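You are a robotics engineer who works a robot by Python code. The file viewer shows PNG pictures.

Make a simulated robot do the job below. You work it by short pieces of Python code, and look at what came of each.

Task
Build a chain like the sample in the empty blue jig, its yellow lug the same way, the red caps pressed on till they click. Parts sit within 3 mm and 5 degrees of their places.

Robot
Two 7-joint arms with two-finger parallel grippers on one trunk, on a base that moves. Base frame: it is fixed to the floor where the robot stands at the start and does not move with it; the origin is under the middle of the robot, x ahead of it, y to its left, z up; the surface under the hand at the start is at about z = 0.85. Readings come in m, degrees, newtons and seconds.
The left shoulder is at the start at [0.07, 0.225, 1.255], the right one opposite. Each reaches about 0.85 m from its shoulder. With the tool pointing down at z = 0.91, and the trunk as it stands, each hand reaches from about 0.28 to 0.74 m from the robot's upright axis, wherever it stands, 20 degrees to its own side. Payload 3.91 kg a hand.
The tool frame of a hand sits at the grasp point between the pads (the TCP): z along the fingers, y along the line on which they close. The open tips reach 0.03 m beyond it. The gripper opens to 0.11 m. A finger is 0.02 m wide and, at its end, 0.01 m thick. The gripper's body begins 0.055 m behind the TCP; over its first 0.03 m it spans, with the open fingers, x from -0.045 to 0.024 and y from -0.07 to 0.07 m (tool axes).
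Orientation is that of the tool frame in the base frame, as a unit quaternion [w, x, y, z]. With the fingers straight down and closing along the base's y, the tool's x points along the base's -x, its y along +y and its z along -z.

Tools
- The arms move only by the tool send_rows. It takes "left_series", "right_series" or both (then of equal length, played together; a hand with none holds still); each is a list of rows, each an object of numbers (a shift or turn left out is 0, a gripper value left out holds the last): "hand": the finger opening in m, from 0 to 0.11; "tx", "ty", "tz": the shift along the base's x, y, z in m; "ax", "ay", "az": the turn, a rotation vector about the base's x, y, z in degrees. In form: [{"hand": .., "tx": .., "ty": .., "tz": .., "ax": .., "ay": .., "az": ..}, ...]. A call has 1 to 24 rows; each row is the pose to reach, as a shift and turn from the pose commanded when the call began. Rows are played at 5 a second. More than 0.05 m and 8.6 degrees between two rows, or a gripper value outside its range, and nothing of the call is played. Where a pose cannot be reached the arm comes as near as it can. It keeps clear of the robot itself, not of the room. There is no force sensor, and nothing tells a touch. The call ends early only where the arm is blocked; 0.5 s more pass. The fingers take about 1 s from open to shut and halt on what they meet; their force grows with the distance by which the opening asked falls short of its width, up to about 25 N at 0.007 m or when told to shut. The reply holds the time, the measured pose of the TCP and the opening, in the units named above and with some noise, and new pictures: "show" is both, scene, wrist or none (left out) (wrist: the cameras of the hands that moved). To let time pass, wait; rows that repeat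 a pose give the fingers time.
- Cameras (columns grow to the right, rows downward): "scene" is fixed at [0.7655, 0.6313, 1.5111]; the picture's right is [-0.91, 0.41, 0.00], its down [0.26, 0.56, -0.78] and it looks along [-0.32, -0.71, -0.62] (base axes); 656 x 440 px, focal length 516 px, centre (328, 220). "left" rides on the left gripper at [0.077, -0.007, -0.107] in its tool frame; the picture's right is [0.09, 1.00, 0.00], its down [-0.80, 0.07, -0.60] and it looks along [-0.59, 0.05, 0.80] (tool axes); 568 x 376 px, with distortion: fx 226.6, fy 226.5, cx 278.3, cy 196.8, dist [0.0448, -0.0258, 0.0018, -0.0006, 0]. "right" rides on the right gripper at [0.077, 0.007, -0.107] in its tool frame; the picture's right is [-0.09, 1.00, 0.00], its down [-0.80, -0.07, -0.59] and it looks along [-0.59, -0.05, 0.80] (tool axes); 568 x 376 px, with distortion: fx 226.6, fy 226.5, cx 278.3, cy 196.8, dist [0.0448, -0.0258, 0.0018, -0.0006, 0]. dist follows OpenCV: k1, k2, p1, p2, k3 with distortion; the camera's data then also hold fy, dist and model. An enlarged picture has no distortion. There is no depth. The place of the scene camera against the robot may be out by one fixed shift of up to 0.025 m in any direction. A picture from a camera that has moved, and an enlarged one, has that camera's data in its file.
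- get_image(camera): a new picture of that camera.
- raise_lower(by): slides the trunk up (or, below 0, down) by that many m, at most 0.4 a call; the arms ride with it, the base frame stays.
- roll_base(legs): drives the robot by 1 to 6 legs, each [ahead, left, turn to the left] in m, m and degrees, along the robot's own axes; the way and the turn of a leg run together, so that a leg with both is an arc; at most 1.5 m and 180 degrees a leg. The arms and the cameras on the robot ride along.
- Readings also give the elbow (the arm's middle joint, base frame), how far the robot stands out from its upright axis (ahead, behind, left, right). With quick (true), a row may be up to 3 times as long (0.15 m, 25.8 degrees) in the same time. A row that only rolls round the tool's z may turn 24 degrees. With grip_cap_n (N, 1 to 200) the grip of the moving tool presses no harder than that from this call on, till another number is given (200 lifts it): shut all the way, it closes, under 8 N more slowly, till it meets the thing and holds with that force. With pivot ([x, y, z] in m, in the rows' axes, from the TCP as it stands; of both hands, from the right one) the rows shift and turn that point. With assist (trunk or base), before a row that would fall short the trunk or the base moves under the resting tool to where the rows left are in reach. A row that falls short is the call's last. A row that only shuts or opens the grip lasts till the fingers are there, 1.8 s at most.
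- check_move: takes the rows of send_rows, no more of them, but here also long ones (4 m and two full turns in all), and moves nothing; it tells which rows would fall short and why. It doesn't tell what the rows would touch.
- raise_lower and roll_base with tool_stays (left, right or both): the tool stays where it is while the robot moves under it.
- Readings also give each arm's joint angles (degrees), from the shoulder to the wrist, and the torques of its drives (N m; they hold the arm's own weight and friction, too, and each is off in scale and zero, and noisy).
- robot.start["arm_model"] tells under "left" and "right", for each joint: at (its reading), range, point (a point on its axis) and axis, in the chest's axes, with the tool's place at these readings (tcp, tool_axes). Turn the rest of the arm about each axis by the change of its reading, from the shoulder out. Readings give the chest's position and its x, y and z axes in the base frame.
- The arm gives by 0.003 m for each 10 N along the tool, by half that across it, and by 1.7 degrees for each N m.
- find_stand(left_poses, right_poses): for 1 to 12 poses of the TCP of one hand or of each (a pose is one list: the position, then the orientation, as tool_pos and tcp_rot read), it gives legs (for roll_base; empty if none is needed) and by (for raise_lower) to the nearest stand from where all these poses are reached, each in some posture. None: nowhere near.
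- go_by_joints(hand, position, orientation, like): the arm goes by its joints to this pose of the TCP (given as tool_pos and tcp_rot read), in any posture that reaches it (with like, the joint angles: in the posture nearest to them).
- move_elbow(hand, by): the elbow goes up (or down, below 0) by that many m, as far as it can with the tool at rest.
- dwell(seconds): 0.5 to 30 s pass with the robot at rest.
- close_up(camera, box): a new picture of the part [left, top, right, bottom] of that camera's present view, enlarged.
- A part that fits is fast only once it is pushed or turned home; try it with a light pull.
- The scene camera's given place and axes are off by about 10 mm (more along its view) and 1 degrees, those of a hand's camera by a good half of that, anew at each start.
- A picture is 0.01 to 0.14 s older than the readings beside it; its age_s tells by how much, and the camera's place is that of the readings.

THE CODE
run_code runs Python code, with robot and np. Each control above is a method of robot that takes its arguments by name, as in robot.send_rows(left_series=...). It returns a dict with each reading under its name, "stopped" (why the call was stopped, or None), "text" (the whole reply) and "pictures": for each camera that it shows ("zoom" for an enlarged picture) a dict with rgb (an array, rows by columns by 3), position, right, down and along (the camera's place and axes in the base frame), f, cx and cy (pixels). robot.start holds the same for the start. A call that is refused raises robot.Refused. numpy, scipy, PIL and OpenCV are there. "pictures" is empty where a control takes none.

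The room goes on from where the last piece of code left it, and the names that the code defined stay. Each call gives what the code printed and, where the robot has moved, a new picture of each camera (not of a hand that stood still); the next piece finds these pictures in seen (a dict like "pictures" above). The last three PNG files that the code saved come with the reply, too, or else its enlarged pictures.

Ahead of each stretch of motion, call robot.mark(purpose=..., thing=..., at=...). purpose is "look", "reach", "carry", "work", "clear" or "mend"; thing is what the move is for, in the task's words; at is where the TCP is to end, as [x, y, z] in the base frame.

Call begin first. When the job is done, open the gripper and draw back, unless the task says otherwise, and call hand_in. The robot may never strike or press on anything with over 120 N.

Request:
begin()

```text
The code runs in /workdir/runs/start0.
t: 0.0
left_tool_pos: [0.4658, 0.2193, 1.1491]
left_tcp_rot: [-0.001, 0.0, 1.0, 0.0]
left_finger_gap: 0.11
left_joint angles: [136.4, 41.7, -121.3, 105.1, -83.8, 32.2, 145.7]
left_joint torques: [14.31, -3.26, 5.83, -4.14, -0.11, 0.05, 0.23]
left_elbow: [0.2392, 0.4106, 1.4142]
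right_tool_pos: [0.4894, -0.1495, 1.1624]
right_tcp_rot: [0.0, 0.0, 1.0, -0.001]
right_finger_gap: 0.1097
right_joint angles: [132.0, 29.7, -115.7, 96.3, -83.8, 34.9, 150.2]
right_joint torques: [15.67, -1.22, 6.19, -5.04, 0.04, 0.25, 0.09]
right_elbow: [0.2728, -0.3573, 1.4264]
trunk travel left (down, up): [-0.75, 0.19]
robot x, y, heading: [-0.0007, 0.0018, 0.1]
stands out: [0.541, 0.265, 0.49, 0.434]
chest position: [0.0047, 0.0002, 1.2553]
chest axes: [[1.0, 0.0, -0.0042], [0.0, 1.0, -0.0004], [0.0042, 0.0004, 1.0]]
at 0 s; pictures: scene, right, left
```

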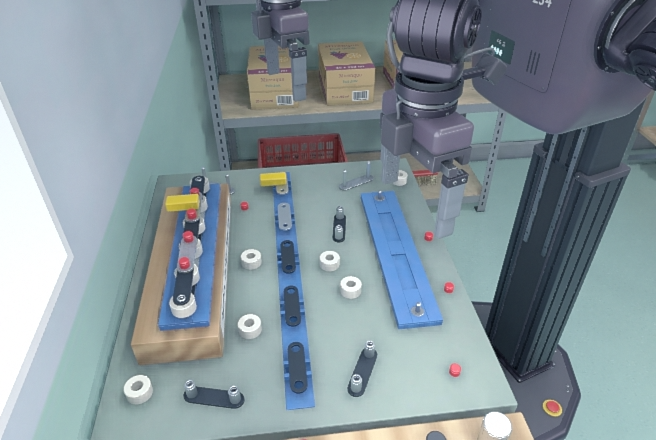

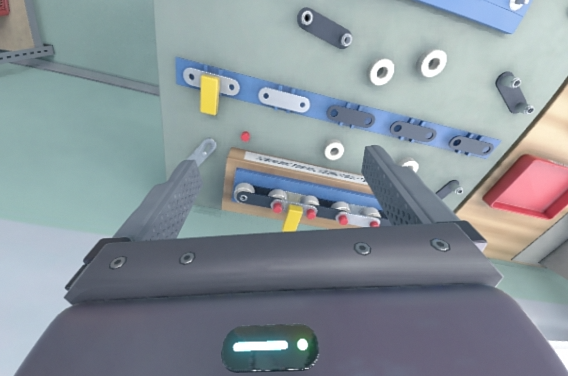

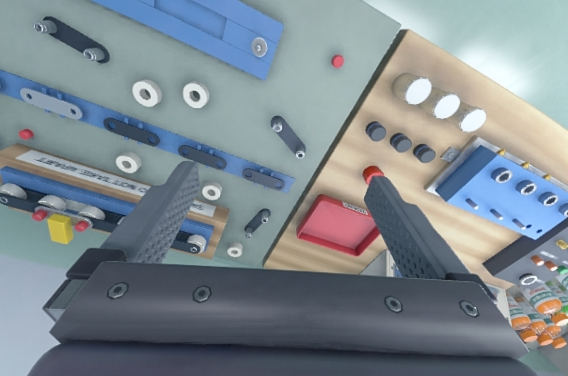

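```python
import numpy as np, cv2
from PIL import Image
print(robot.start.keys())
for k,p in robot.start['pictures'].items():
    print(k,{a:b for a,b in p.items() if a!='rgb'})
def save(p,name):
    Image.fromarray(p['rgb']).save(name)
r=robot.close_up(camera='scene',box=[130,160,260,370]); print(r['text']); save(r['pictures']['zoom'],'a.png')
print({a:b for a,b in r['pictures']['zoom'].items() if a!='rgb'}, r['pictures']['zoom']['rgb'].shape)
r=robot.close_up(camera='scene',box=[230,160,380,300]); save(r['pictures']['zoom'],'b.png')
r=robot.close_up(camera='scene',box=[330,160,490,340]); save(r['pictures']['zoom'],'c.png')
```

```text
dict_keys(['stopped', 'text', 't', 'left_tool_pos', 'left_tcp_rot', 'left_finger_gap', 'left_joint angles', 'left_joint torques', 'left_elbow', 'right_tool_pos', 'right_tcp_rot', 'right_finger_gap', 'right_joint angles', 'right_joint torques', 'right_elbow', 'trunk travel left (down, up)', 'robot x, y, heading', 'stands out', 'chest position', 'chest axes', 'pictures', 'arm_model'])
scene {'position': array([0.7655, 0.6313, 1.5111]), 'right': array([-0.9109,  0.4127,  0.    ]), 'down': array([ 0.256 ,  0.5649, -0.7845]), 'along': array([-0.3238, -0.7145, -0.6202]), 'f': 515.8, 'cx': 328.0, 'cy': 220.0, 'age_s': 0.061}
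right {'position': array([ 0.413 , -0.1442,  1.269 ]), 'right': array([ 0.0877,  0.9961, -0.0021]), 'down': array([ 0.8026, -0.0694,  0.5925]), 'along': array([ 0.59  , -0.0536, -0.8056]), 'f': 226.6, 'cx': 278.3, 'cy': 196.8, 'fy': 226.5, 'dist': array([ 0.0448, -0.0258,  0.0018, -0.0006,  0.    ]), 'model': 'radial', 'age_s': 0.046}
left {'position': array([0.3877, 0.2137, 1.2554]), 'right': array([-8.820e-02,  9.961e-01,  4.000e-04]), 'down': array([0.8022, 0.0708, 0.593 ]), 'along': array([ 0.5906,  0.0526, -0.8052]), 'f': 226.6, 'cx': 278.3, 'cy': 196.8, 'fy': 226.5, 'dist': array([ 0.0448, -0.0258,  0.0018, -0.0006,  0.    ]), 'model': 'radial', 'age_s': 0.041}
2.10 times; it has an f, cx and cy of its own
{'position': array([0.7655, 0.6313, 1.5111]), 'right': array([-0.9109,  0.4127,  0.    ]), 'down': array([ 0.256 ,  0.5649, -0.7845]), 'along': array([-0.3238, -0.7145, -0.6202]), 'f': 1080.8, 'cx': 606.7, 'cy': 125.7, 'age_s': 0.061} (440, 656, 3)
at 0 s; pictures: a.png, b.png, c.png
```

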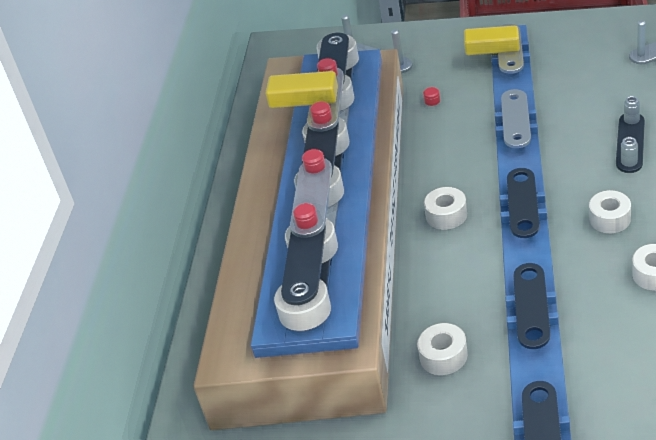

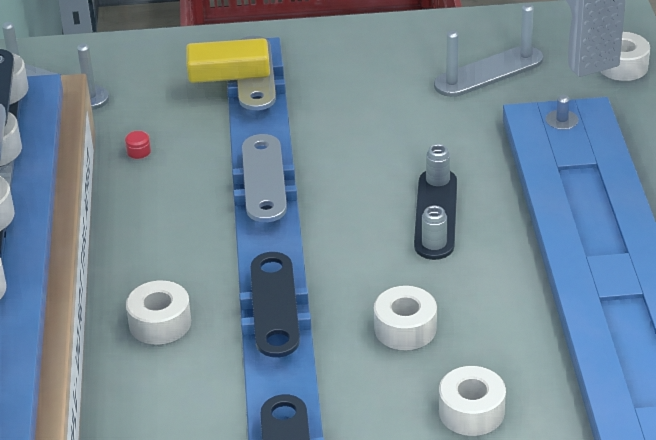

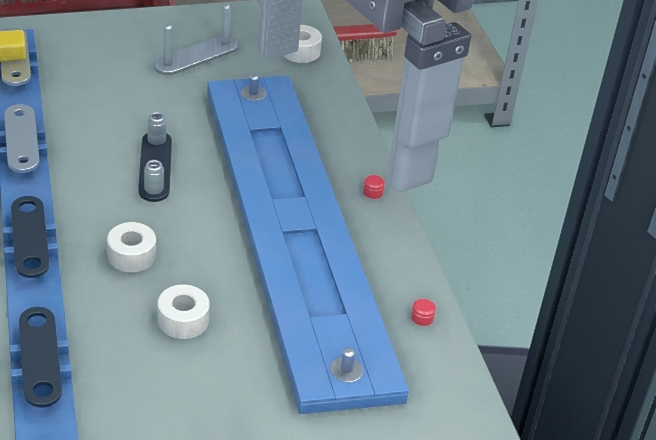

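```python
def cu(cam,box,name):
    r=robot.close_up(camera=cam,box=box); save(r['pictures']['zoom'],name); return r['pictures']['zoom']
cu('scene',[140,165,245,240],'a.png')
cu('scene',[135,220,245,295],'b.png')
cu('scene',[130,270,245,345],'c.png')
```

```text
at 0 s; pictures: a.png, b.png, c.png
```

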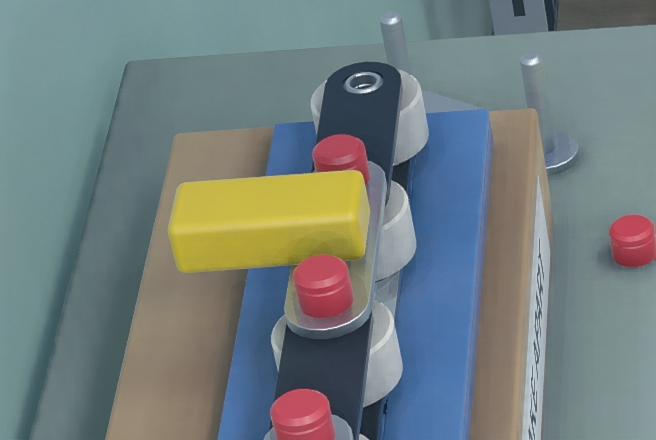

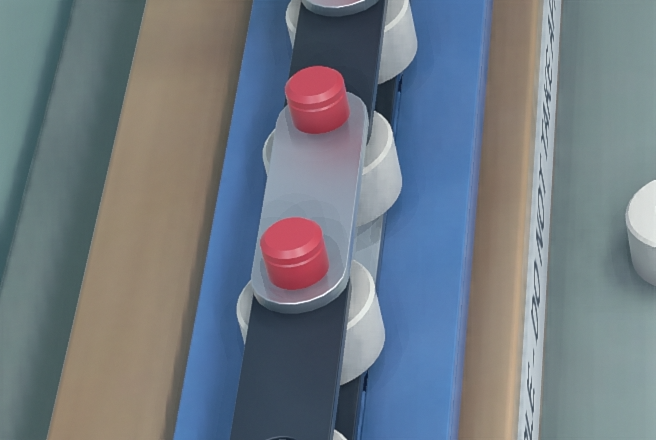

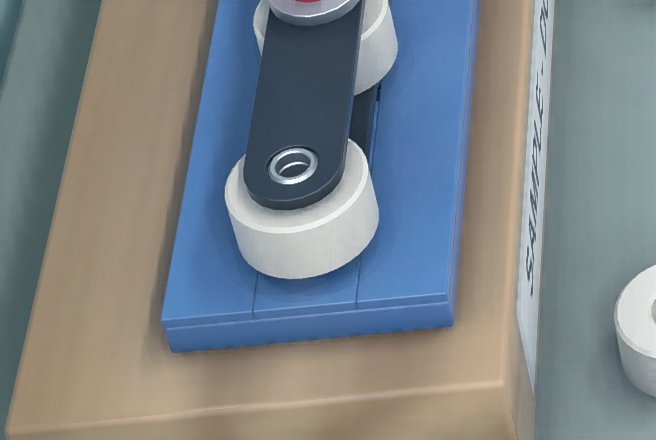

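```python
cu('right',[215,140,395,245],'a.png')
cu('left',[0,130,240,270],'b.png')
cu('right',[160,0,400,160],'c.png')
```

```text
at 0 s; pictures: a.png, b.png, c.png
```

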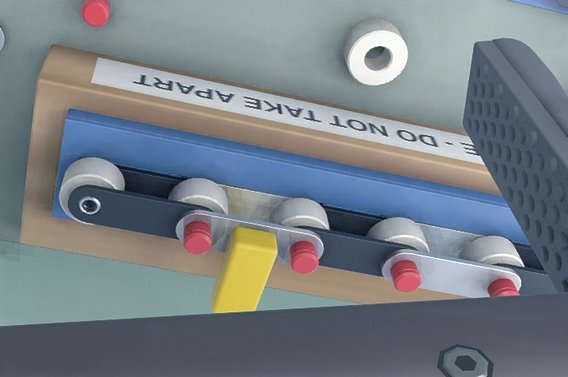

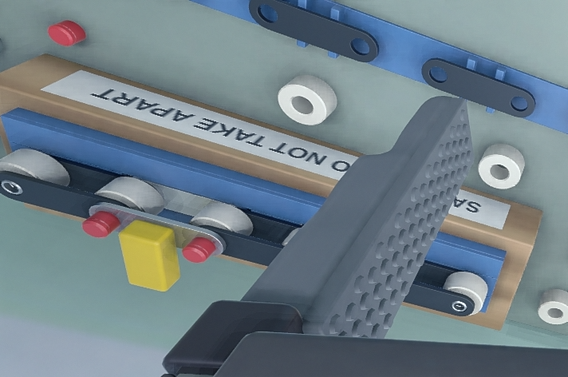

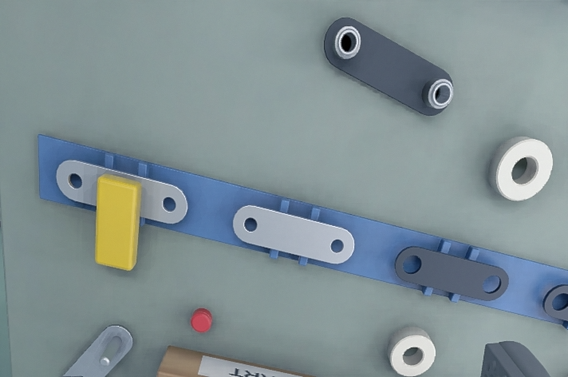

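```python
cu('scene',[110,330,290,440],'a.png')
cu('scene',[270,290,480,430],'b.png')
cu('left',[100,0,360,170],'c.png')
print(robot.start['arm_model']['right'])
```

```text
{'at': [131.99, 29.71, -115.73, 96.28, -83.75, 34.93, 150.23], 'range': [[-66.0, 170.0], [-23.0, 147.0], [-147.0, 147.0], [2.0, 144.0], [-84.0, 84.0], [-115.0, 115.0], [-172.0, 172.0]], 'point': [[0.0648, -0.1554, 0.0004], [0.0648, -0.2254, 0.0004], [0.1227, -0.2701, 0.0529], [0.2702, -0.3585, 0.1751], [0.4406, -0.1295, 0.1624], [0.4783, -0.1508, 0.1012], [0.4787, -0.1508, 0.0462]], 'axis': [[0.0, -1.0, -0.0004], [0.6721, 0.0003, -0.7404], [0.6431, -0.4958, 0.5836], [-0.4462, 0.3768, 0.8118], [0.7074, -0.4072, 0.5778], [0.4964, 0.8681, 0.004], [0.0075, 0.0003, -1.0]], 'slides': [False, False, False, False, False, False, False], 'tcp': [0.4797, -0.1508, -0.0888], 'tool_axes': [[-1.0, -0.0002, -0.0075], [-0.0002, 1.0, 0.0003], [0.0075, 0.0003, -1.0]]}
at 0 s; pictures: a.png, b.png, c.png
```

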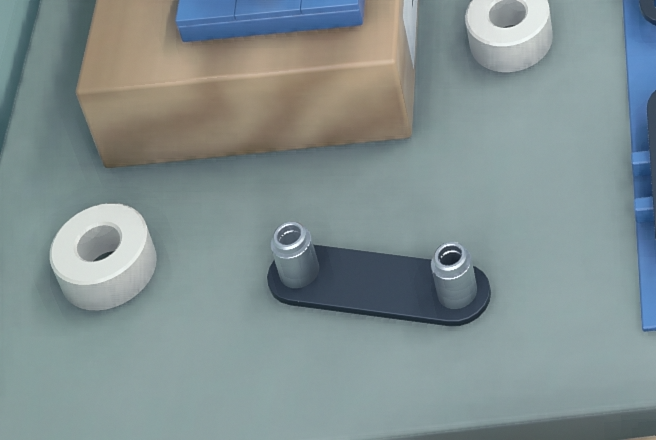

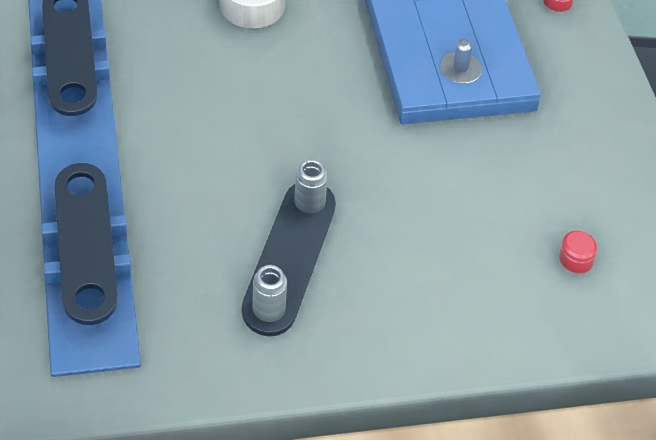

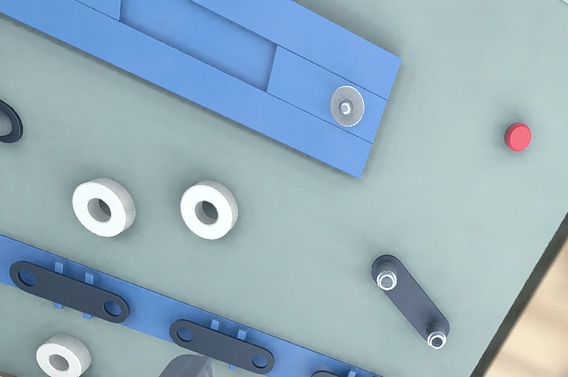

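```python
from scipy.spatial.transform import Rotation as Rot
def proj(p,X):
    X=np.asarray(X,float); d=X-p['position']
    z=d@p['along']; x=d@p['right']/z; y=d@p['down']/z
    if p.get('dist') is not None:
        k1,k2,p1,p2,k3=p['dist']; r2=x*x+y*y; k=1+k1*r2+k2*r2**2+k3*r2**3
        x,y=x*k+2*p1*x*y+p2*(r2+2*x*x), y*k+p1*(r2+2*y*y)+2*p2*x*y
    return np.stack([p['f']*x+p['cx'],p.get('fy',p['f'])*y+p['cy']],-1)
def ray(p,u,v):
    if p.get('dist') is not None:
        K=np.array([[p['f'],0,p['cx']],[0,p.get('fy',p['f']),p['cy']],[0,0,1]])
        x,y=cv2.undistortPoints(np.array([[[u,v]]],float),K,np.array(p['dist']))[0,0]
    else: x,y=(u-p['cx'])/p['f'],(v-p['cy'])/p['f']
    d=p['along']+x*p['right']+y*p['down']; return d/np.linalg.norm(d)
def onz(p,u,v,z):
    d=ray(p,u,v); return p['position']+d*(z-p['position'][2])/d[2]
def ortho(p,z,xr,yr,s=1500,grid=0.05):
    # rows: x decreasing (up = ahead), cols: y decreasing (left = +y)
    xs=np.arange(xr[1],xr[0],-1/s); ys=np.arange(yr[1],yr[0],-1/s)
    Y,X=np.meshgrid(ys,xs); P=np.stack([X,Y,np.full_like(X,z)],-1)
    uv=proj(p,P).astype(np.float32)
    im=cv2.remap(p['rgb'],uv[...,0],uv[...,1],cv2.INTER_CUBIC)
    if grid:
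        for x in np.arange(np.ceil(xr[0]/grid)*grid,xr[1],grid):
            r=int((xr[1]-x)*s); cv2.line(im,(0,r),(8,r),(255,0,0)); cv2.putText(im,'%.2f'%x,(10,r+4),0,0.4,(255,0,0))
        for y in np.arange(np.ceil(yr[0]/grid)*grid,yr[1],grid):
            c=int((yr[1]-y)*s); cv2.line(im,(c,0),(c,8),(255,0,0)); cv2.putText(im,'%.2f'%y,(c-15,20),0,0.4,(255,0,0))
    return im
S0=robot.start['pictures']
for k,n in zip(['scene','left','right'],'abc'):
    Image.fromarray(ortho(S0[k],0.85,(0.22,0.8),(-0.42,0.32),1400)).save(n+'.png')
```

```text
at 0 s; pictures: a.png, b.png, c.png
```

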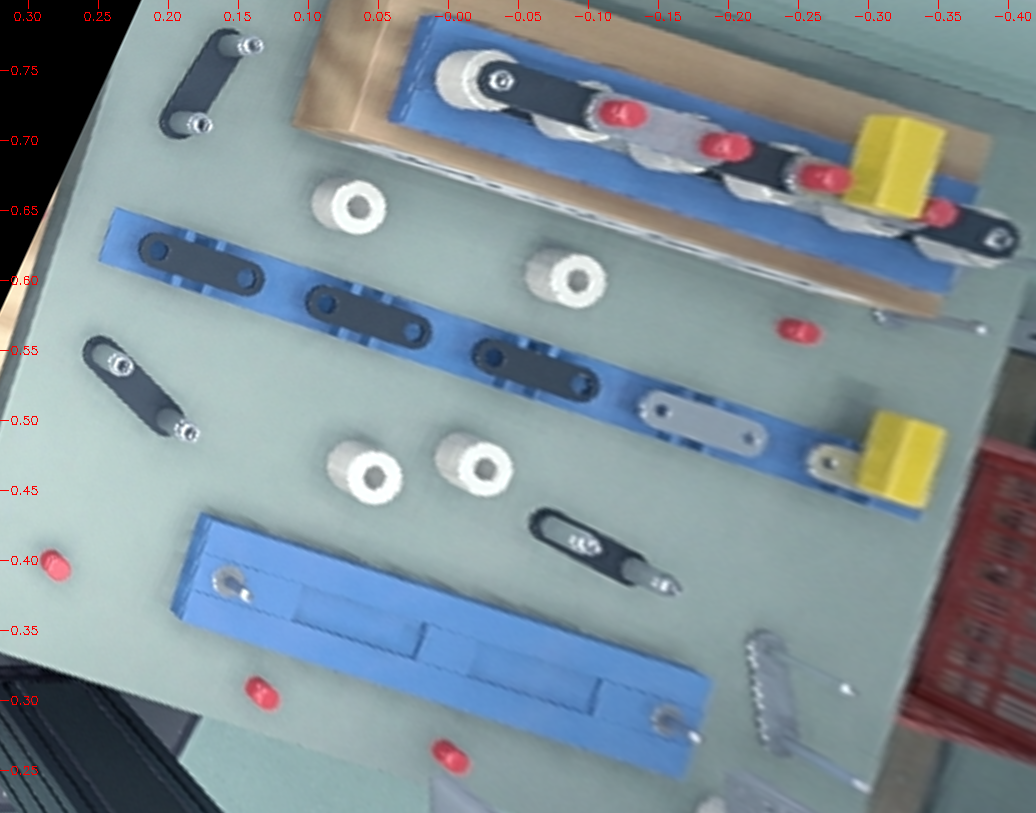

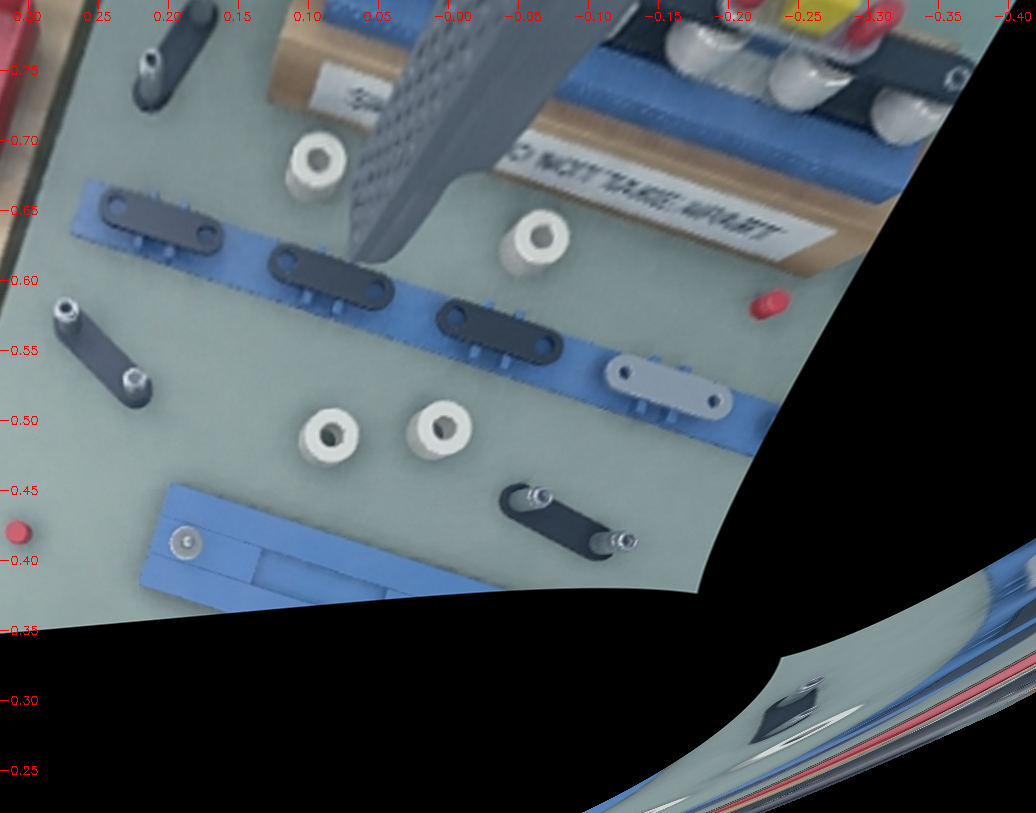

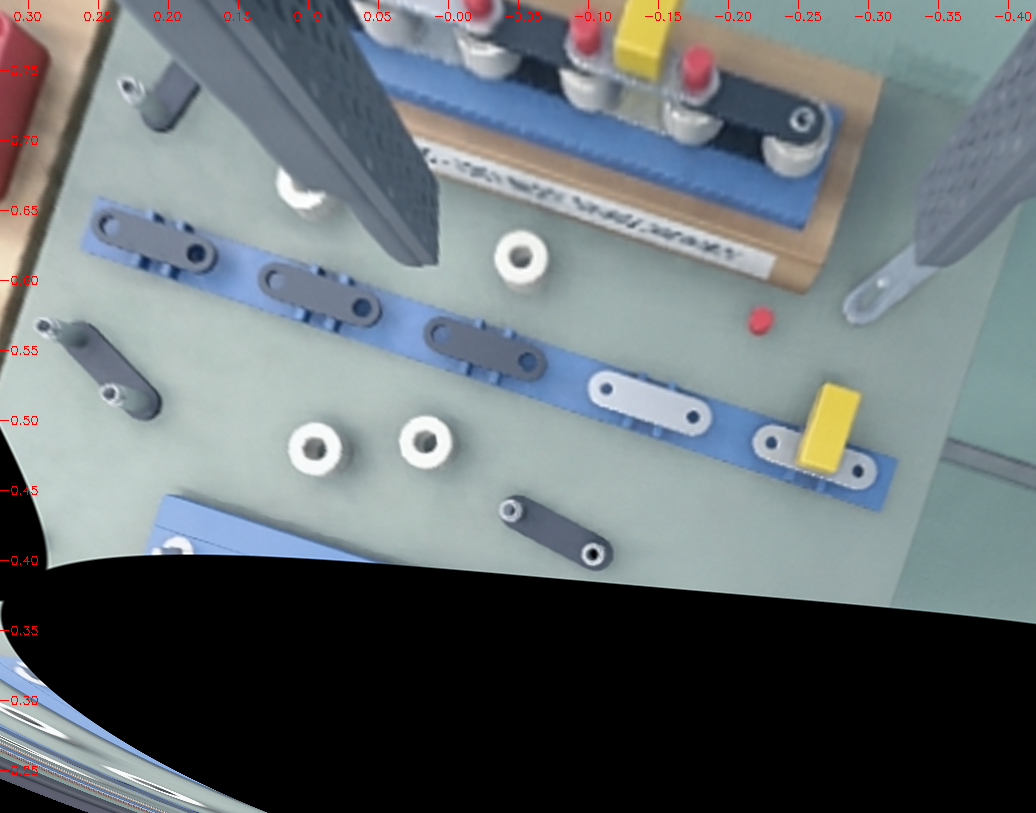

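```python
np.set_printoptions(precision=4,suppress=True,linewidth=160)
for i in range(5):
    r=robot.get_image(camera='right')
    p=r['pictures']['right']
    print(r.keys() if i==0 else '',p['position'],p['along'],p['right'],r.get('right_tool_pos'),r.get('right_tcp_rot'))
print(r['text'])
cu('scene',[250,165,325,240],'a.png')
cu('scene',[330,150,420,225],'b.png')
cu('right',[250,60,390,140],'c.png')
```

```text
dict_keys(['stopped', 'text', 'taken', 'pictures']) [ 0.413  -0.1442  1.269 ] [ 0.59   -0.0536 -0.8056] [ 0.0877  0.9961 -0.0021] None None
 [ 0.413  -0.1442  1.269 ] [ 0.59   -0.0536 -0.8056] [ 0.0877  0.9961 -0.0021] None None
 [ 0.413  -0.1442  1.269 ] [ 0.59   -0.0536 -0.8056] [ 0.0877  0.9961 -0.0021] None None
 [ 0.413  -0.1442  1.269 ] [ 0.59   -0.0536 -0.8056] [ 0.0877  0.9961 -0.0021] None None
 [ 0.413  -0.1442  1.269 ] [ 0.59   -0.0536 -0.8056] [ 0.0877  0.9961 -0.0021] None None
taken
at 0 s; pictures: a.png, b.png, c.png
```

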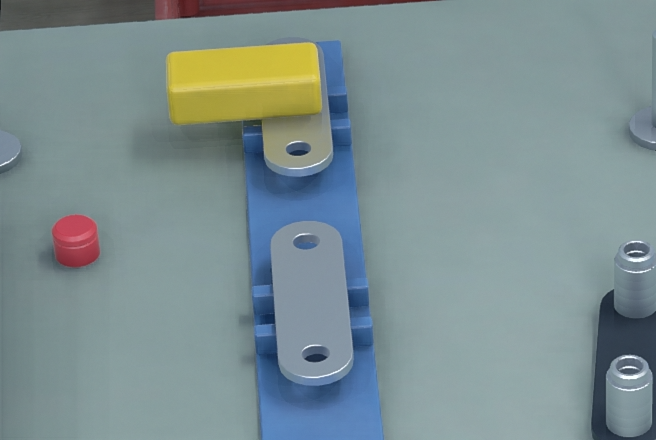

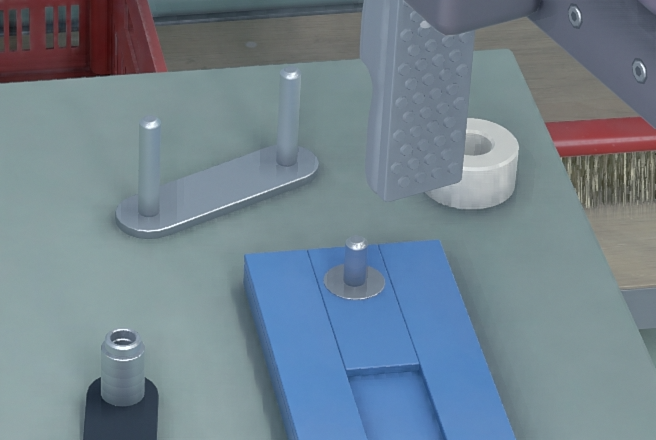

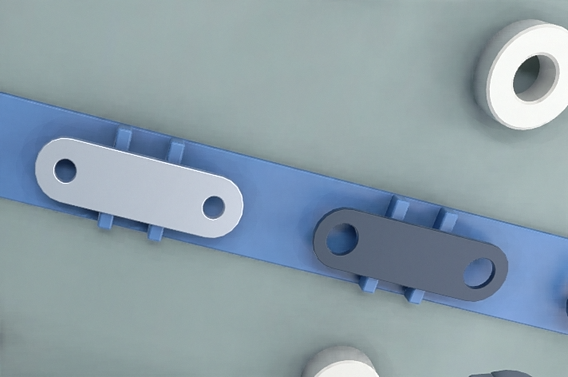

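```python
def draw(p,pts,col=(255,0,0),im=None,r=2):
    im=p['rgb'].copy() if im is None else im
    for uv in proj(p,np.array(pts)).reshape(-1,2):
        cv2.circle(im,(int(round(uv[0]*16)),int(round(uv[1]*16))),r*16,col,1,cv2.LINE_AA,4)
    return im
def Rq(q): return Rot.from_quat([q[1],q[2],q[3],q[0]]).as_matrix()
st=robot.start
def tool(st,h): return np.array(st[h+'_tool_pos']),Rq(st[h+'_tcp_rot'])
P,R=tool(st,'right')
tips=[P+R@np.array([x,y,z]) for x in(-.01,.01) for y in(-.065,-.055,.055,.065) for z in (0.03,)]
z1=cu('right',[130,140,225,215],'a.png'); Image.fromarray(draw(z1,tips)).save('a.png')
z2=cu('right',[345,130,440,205],'b.png'); Image.fromarray(draw(z2,tips)).save('b.png')
print({a:b for a,b in z2.items() if a!='rgb'})
for h in ('left','right'):
    P,R=tool(st,h); p=S0[h]
    print(h,R.T@(p['position']-P),R.T@p['right'],R.T@p['down'],R.T@p['along'])
```

```text
{'position': array([ 0.413 , -0.1442,  1.269 ]), 'right': array([ 0.0877,  0.9961, -0.0021]), 'down': array([ 0.8026, -0.0694,  0.5925]), 'along': array([ 0.59  , -0.0536, -0.8056]), 'f': 1142.9, 'cx': -285.4, 'cy': 335.4, 'age_s': 0.046}
left [ 0.0783 -0.0056 -0.1061] [ 0.0882  0.9961 -0.0002] [-0.801   0.0708 -0.5946] [-0.5922  0.0526  0.804 ]
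right [ 0.0764  0.0051 -0.1066] [-0.0877  0.9961  0.0001] [-0.8026 -0.0706 -0.5924] [-0.59   -0.052   0.8057]
at 0 s; pictures: a.png, b.png
```

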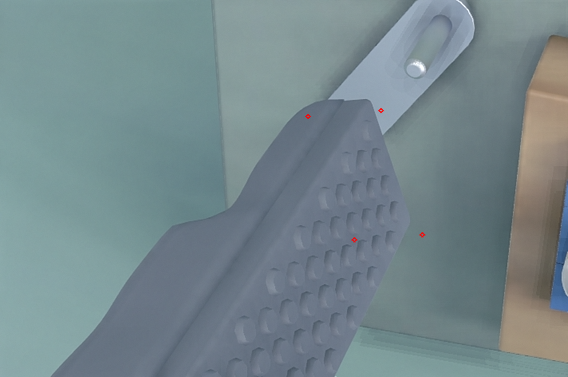

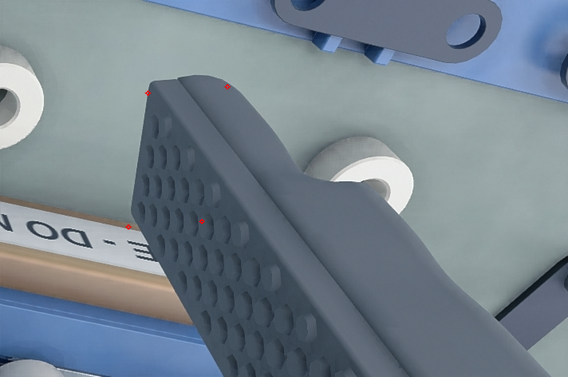

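```python
import time
def mosaic(cam,box=None,zoom=5):
    base=robot.get_image(camera=cam)['pictures'][cam]
    H,W=base['rgb'].shape[:2]
    if box is None: box=[0,0,W,H]
    box=[max(0,box[0]),max(0,box[1]),min(W,box[2]),min(H,box[3])]
    tw,th=W/zoom,H/zoom
    nx=max(1,int(np.ceil((box[2]-box[0]-tw)/(tw*0.9)))+1); ny=max(1,int(np.ceil((box[3]-box[1]-th)/(th*0.9)))+1)
    F=base['f']*zoom
    cx=(base['cx']-box[0])*zoom; cy=(base['cy']-box[1])*zoom
    MW,MH=int((box[2]-box[0])*zoom),int((box[3]-box[1])*zoom)
    acc=np.zeros((MH,MW,3),np.float32); wt=np.zeros((MH,MW),np.float32)
    for y0 in np.linspace(box[1],max(box[1],box[3]-th),ny):
        for x0 in np.linspace(box[0],max(box[0],box[2]-tw),nx):
            x0=min(x0,W-tw); y0=min(y0,H-th)
            z=robot.close_up(camera=cam,box=[float(x0),float(y0),float(x0+tw),float(y0+th)])['pictures']['zoom']
            s=F/z['f']
            # pixel-centre convention: continuous coords, pixel i covers [i,i+1)
            M=np.array([[s,0,cx-s*z['cx']+0.5*s-0.5],[0,s,cy-s*z['cy']+0.5*s-0.5]])
            h,w=z['rgb'].shape[:2]
            ww=np.minimum(np.minimum(np.arange(h)+1,h-np.arange(h))[:,None],np.minimum(np.arange(w)+1,w-np.arange(w))[None,:]).astype(np.float32).clip(0,20)
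            a=cv2.warpAffine(z['rgb'].astype(np.float32),M,(MW,MH),flags=cv2.INTER_LINEAR,borderMode=cv2.BORDER_REPLICATE)
            b=cv2.warpAffine(ww,M,(MW,MH))
            acc+=a*b[...,None]; wt+=b
    rgb=(acc/np.maximum(wt,1e-6)[...,None]).clip(0,255).astype(np.uint8)
    return dict(rgb=rgb,position=z['position'],right=z['right'],down=z['down'],along=z['along'],f=F,cx=cx-0.5,cy=cy-0.5,cam=cam)
t=time.time()
V={}
V['s0']=mosaic('scene',[90,140,530,440],5); print(time.time()-t)
V['l0']=mosaic('left',[0,0,450,330],4); print(time.time()-t)
V['r0']=mosaic('right',[100,0,568,290],4); print(time.time()-t)
for k,n in zip(['s0','l0','r0'],'abc'):
    save(V[k],n+'.png'); print(V[k]['rgb'].shape)
```

```text
18.382620811462402
32.56253933906555
46.063334226608276
(1500, 2200, 3)
(1320, 1800, 3)
(1160, 1872, 3)
at 0 s; pictures: b.png, c.png
```

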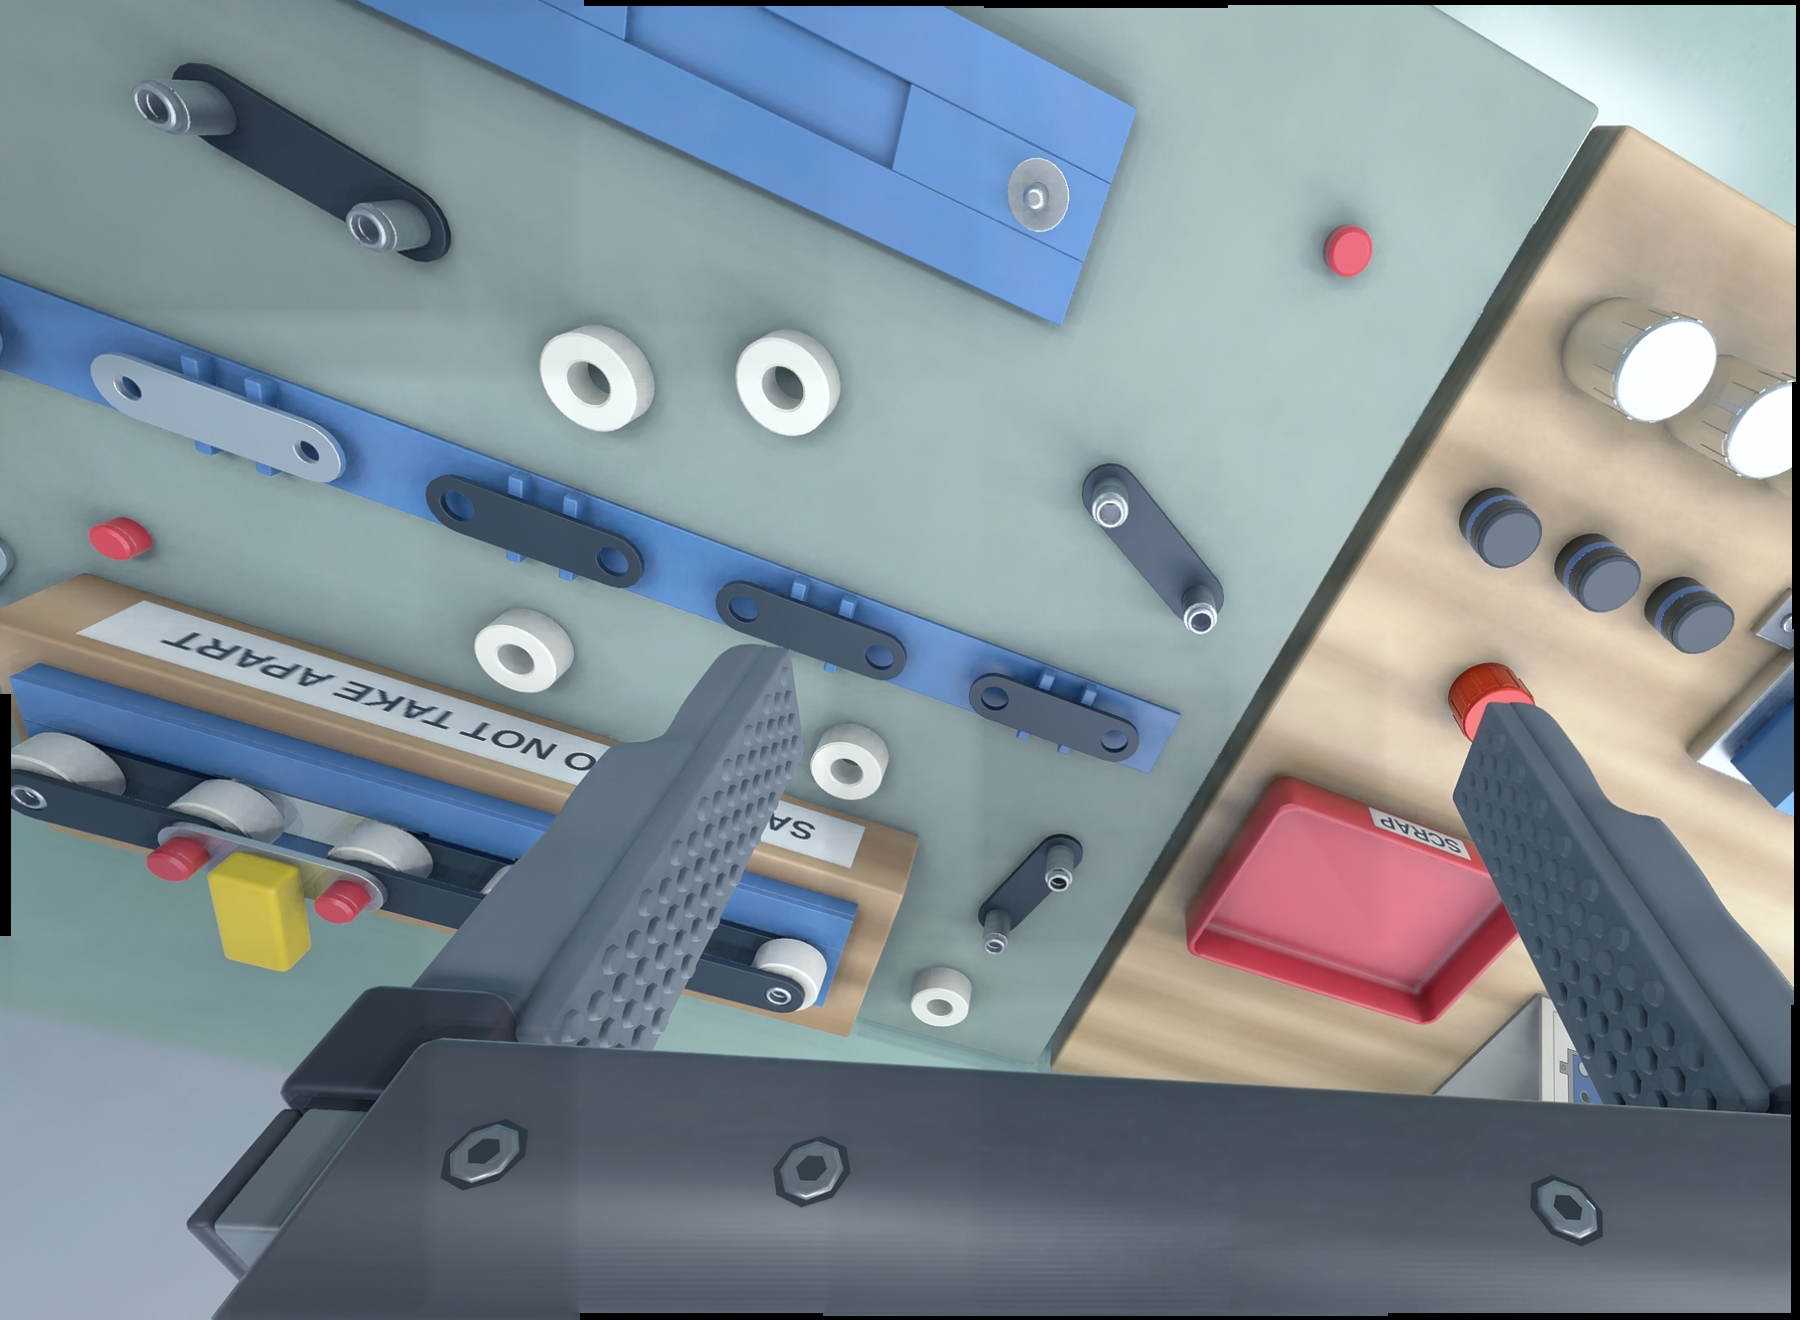

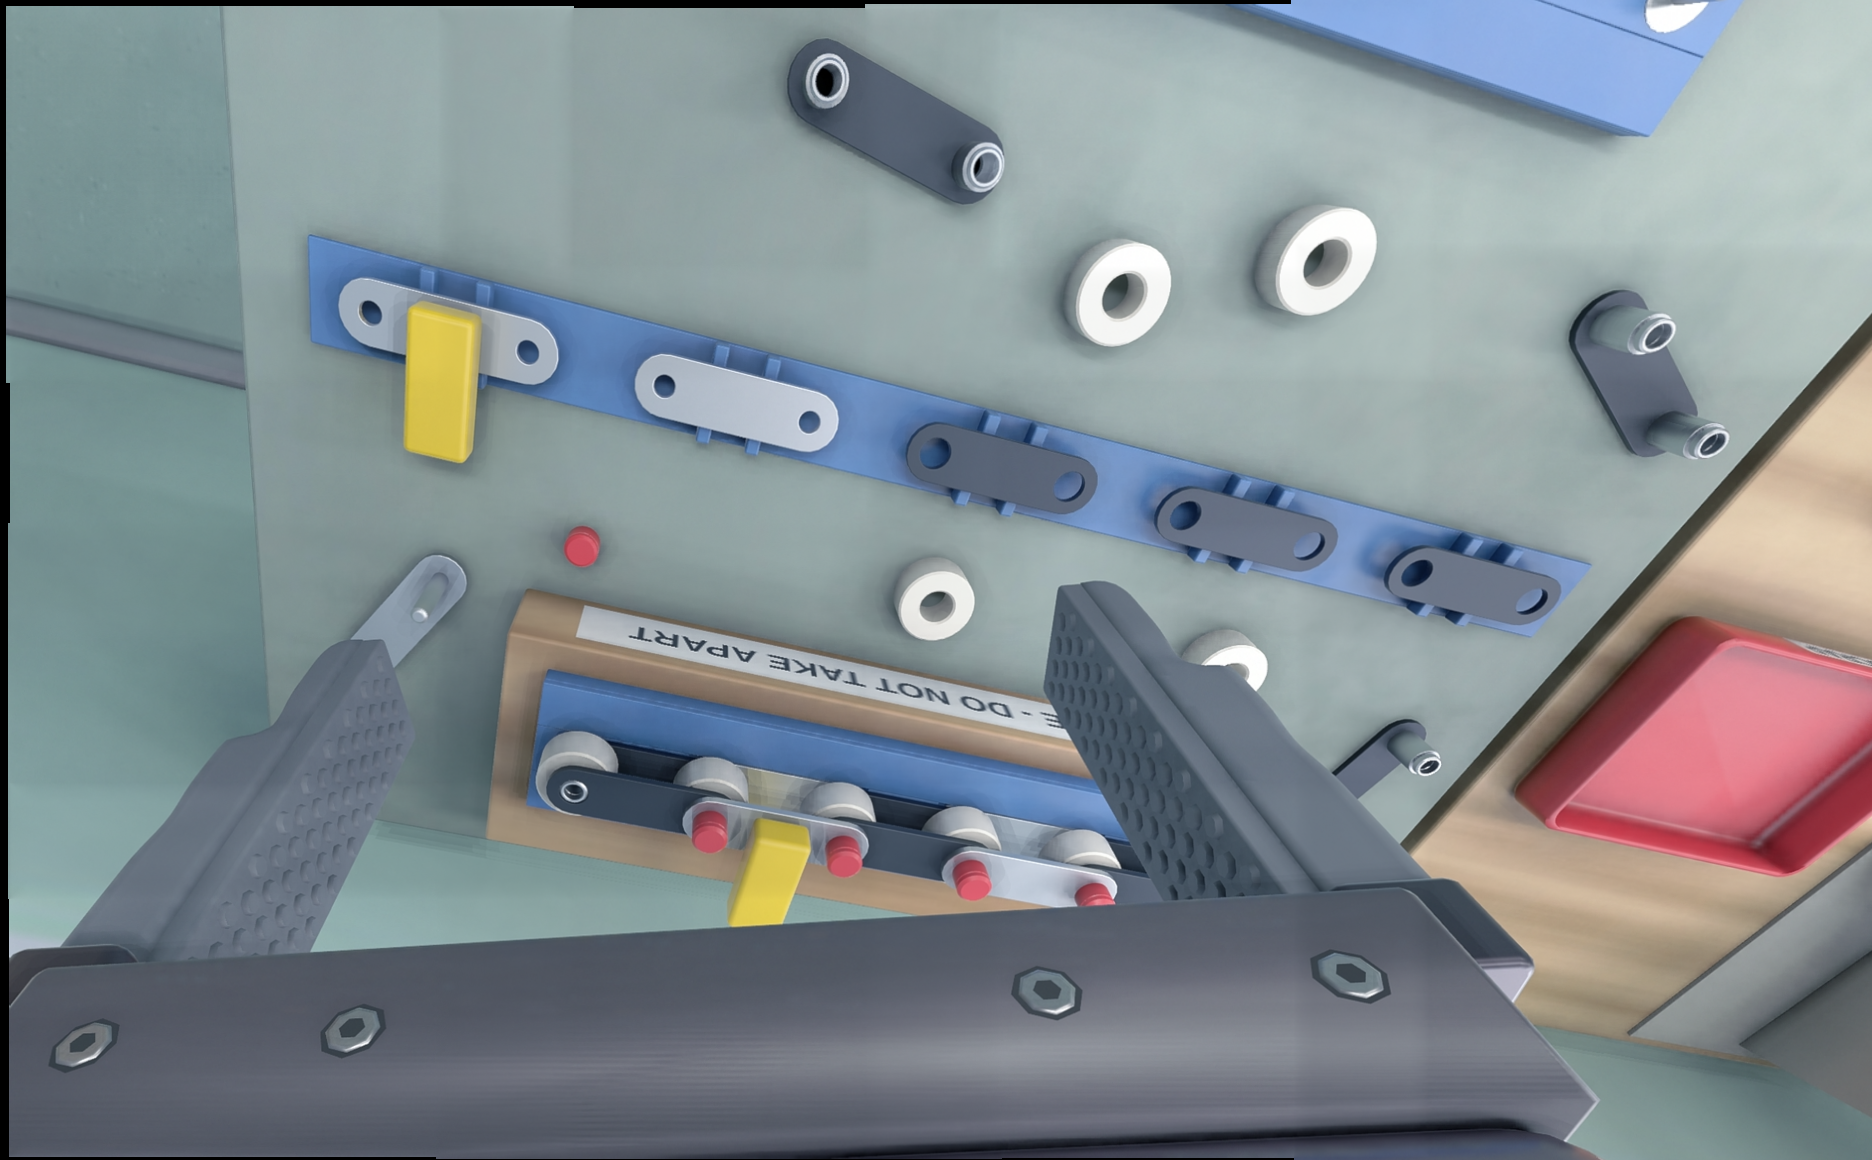

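```python
Image.fromarray(cv2.resize(V['s0']['rgb'],None,fx=0.8,fy=0.8,interpolation=cv2.INTER_AREA)).save('a.png')
```

```text
at 0 s; pictures: a.png
```

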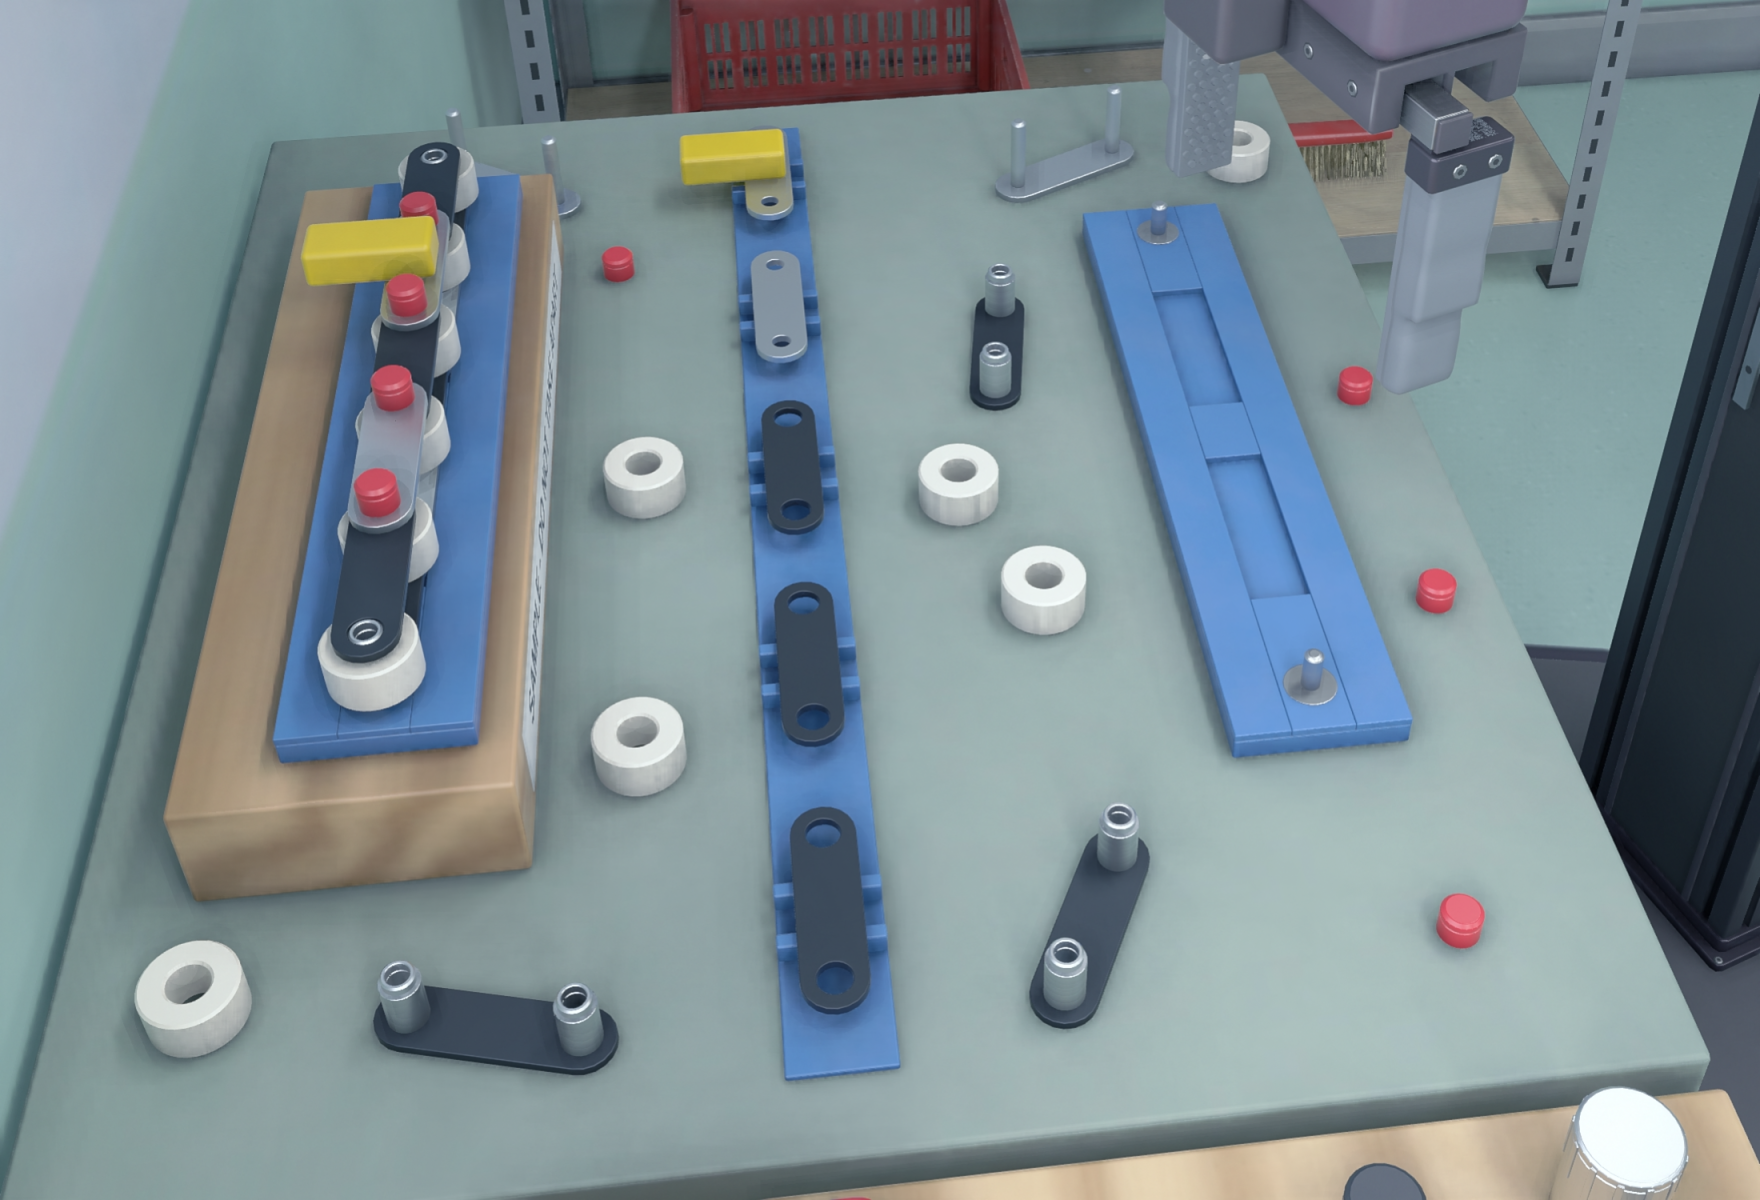

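```python
from scipy.optimize import least_squares
raw={
'RA':dict(s=(1043,576),l=(783,386),r=(1325,262)),'RB':dict(s=(958,470),l=(589,382),r=(1124,293)),
'RC':dict(s=(643,463),l=(516,657),r=(936,604)),'RD':dict(s=(637,732),l=(847,769)),'RE':dict(s=(189,983),l=(940,1005)),
'B1a':dict(s=(1000,271),l=(153,102),r=(826,81)),'B1b':dict(s=(995,350),l=(366,228),r=(983,167)),
'B2a':dict(s=(1120,815),l=(1110,511),r=(1655,333)),'B2b':dict(s=(1066,951),l=(1201,621),r=(1711,441)),
'B3a':dict(s=(575,996),l=(1060,881),r=(1428,764)),'B3b':dict(s=(398,973),l=(995,944)),
'Lb':dict(s=(769,201),r=(528,351)),
'Ga':dict(s=(775,264),l=(127,388),r=(664,386)),'Gb':dict(s=(781,341),l=(306,451),r=(809,422)),
'K1a':dict(s=(788,413),l=(457,505),r=(935,453)),'K1b':dict(s=(795,509),l=(612,561),r=(1069,485)),
'K2a':dict(s=(804,597),l=(744,608),r=(1185,515)),'K2b':dict(s=(812,717),l=(880,656),r=(1307,544)),
'K3a':dict(s=(823,833),l=(994,698),r=(1417,572)),'K3b':dict(s=(835,975),l=(1114,740),r=(1531,600)),
'C1':dict(s=(618,257),l=(113,542),r=(581,549)),'C4':dict(s=(1462,910),l=(1348,251)),
'Jfl':dict(s=(1233,738),l=(1062,324),r=(1648,135)),'Jnl':dict(s=(1411,722),l=(1136,108)),
'W6':dict(s=(1310,684),l=(1038,195)),'J6':dict(s=(1314,655),l=(1035,199)),
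'Tfl':dict(s=(786,1076),l=(1149,772),r=(1533,636)),'Tnl':dict(s=(899,1066),l=(1181,714),r=(1591,565)),'Tnr':dict(s=(798,128),r=(309,236)),
'S1':dict(s=(434,156),l=(28,797),r=(574,791)),'S6':dict(s=(366,632),l=(779,995)),
'S2':dict(s=(418,203),l=(171,862),r=(709,836)),'S3':dict(s=(406,287),l=(339,905),r=(844,860)),'S4':dict(s=(391,379),r=(972,884)),
'P2a':dict(s=(549,141),r=(420,614)),
}
OBS=[]
for n,d in raw.items():
    for k,uv in d.items():
        uv=np.array(uv,float)*(1.25 if k=='s' else 1)
        OBS.append((k+'0',n,uv))
def camR(p):
    M=np.stack([p['right'],p['down'],p['along']],1); U,_,Vt=np.linalg.svd(M); return U@Vt
def corr(p,e):
    # e: translation and rotation in camera axes
    M=camR(p); q=dict(p); q['position']=p['position']+M@e[:3]; M2=M@Rot.from_rotvec(e[3:]).as_matrix()
    q['right'],q['down'],q['along']=M2.T; return q
def tri(lst):
    A=np.zeros((3,3)); b=np.zeros(3)
    for p,uv in lst:
        d=ray(p,*uv); M=np.eye(3)-np.outer(d,d); A+=M; b+=M@p['position']
    return np.linalg.solve(A,b)
names=list(raw)
X0=np.array([tri([(V[v],uv) for v,m,uv in OBS if m==n]) for n in names])
def res(x):
    E=dict(zip(['s0','l0','r0'],x[:18].reshape(3,6))); X=dict(zip(names,x[18:].reshape(-1,3)))
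    C={k:corr(V[k],E[k]) for k in E}
    r=[(proj(C[v],X[n])-uv)/1.0 for v,n,uv in OBS]
    r+= [E['s0'][:3]/0.018,E['s0'][3:]/0.012]+[E[k][:3]/0.004 for k in('l0','r0')]+[E[k][3:]/0.007 for k in('l0','r0')]
    for g in (['RA','RB','RC','RD','RE'],['B1a','B1b','B2a','B2b','B3a','B3b'],['K1a','K1b','K2a','K2b','K3a','K3b'],['Tfl','Tnl','Tnr']):
        z=np.array([X[n][2] for n in g]); r.append((z-z.mean())/0.0002)
    return np.concatenate(r)
sol=least_squares(res,np.r_[np.zeros(18),X0.ravel()],x_scale=0.001,loss='soft_l1')
print(sol.cost,sol.x[:18].reshape(3,6))
X=dict(zip(names,sol.x[18:].reshape(-1,3)))
for n in names: print(n,X[n])
for a in ['B1','B2','B3','G','K1','K2','K3']: d=X[a+'b']-X[a+'a']; print(a,np.linalg.norm(d),np.degrees(np.arctan2(d[1],d[0])))
print(np.abs(sol.fun[:2*len(OBS)]).max(),np.std(sol.fun[:2*len(OBS)]))
C0={k:corr(V[k],e) for k,e in zip(['s0','l0','r0'],sol.x[:18].reshape(3,6))}
```

```text
36.50811660982315 [[-0.0041  0.0184 -0.0044  0.0052  0.0023  0.0063]
 [-0.0016 -0.0046  0.0021  0.0058 -0.0039 -0.001 ]
 [ 0.0012  0.0037 -0.0034 -0.0023  0.0004 -0.0024]]
RA [0.4793 0.0883 0.869 ]
RB [0.484  0.0124 0.8691]
RC [ 0.6121 -0.053   0.8689]
RD [0.6637 0.0978 0.8689]
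RE [0.8423 0.141  0.869 ]
B1a [ 0.4069 -0.1046  0.8787]
B1b [ 0.4368 -0.0484  0.8787]
B2a [0.5142 0.2206 0.8787]
B2b [0.5596 0.2653 0.8789]
B3a [0.7213 0.2102 0.8788]
B3b [0.7745 0.1755 0.8787]
Lb [ 0.485  -0.2269  0.8672]
Ga [ 0.5029 -0.1724  0.8675]
Gb [ 0.5225 -0.1122  0.8671]
K1a [ 0.54   -0.0576  0.8675]
K1b [0.5598 0.003  0.8674]
K2a [0.5774 0.0575 0.8675]
K2b [0.5974 0.1181 0.8672]
K3a [0.6151 0.1731 0.8674]
K3b [0.6344 0.2328 0.8675]
C1 [ 0.5728 -0.2203  0.8616]
C4 [0.4147 0.3007 0.8631]
Jfl [0.4486 0.1964 0.864 ]
Jnl [0.3796 0.2181 0.8626]
W6 [0.4072 0.1859 0.8656]
J6 [0.4075 0.1861 0.883 ]
Tfl [0.6619 0.2543 0.854 ]
Tnl [0.6249 0.2667 0.8538]
Tnr [ 0.4381 -0.3077  0.8539]
S1 [ 0.6546 -0.2282  0.9434]
S6 [0.7527 0.0744 0.9431]
S2 [ 0.6739 -0.1682  0.9582]
S3 [ 0.6936 -0.1073  0.9578]
S4 [ 0.7134 -0.0475  0.9581]
P2a [ 0.5846 -0.2932  0.894 ]
B1 0.06361285206306613 62.00336798502101
B2 0.06375443099809061 44.53344845348073
B3 0.06352371321149651 -33.190330836082765
G 0.06330289265790576 71.96246809743108
K1 0.06370652941486374 71.89307577740159
K2 0.06383384071952468 71.70688351826483
K3 0.06275694841123264 72.12494589423012
4.70214617411898 0.7293353397315582
at 0 s; pictures: none, as the robot has not moved
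```

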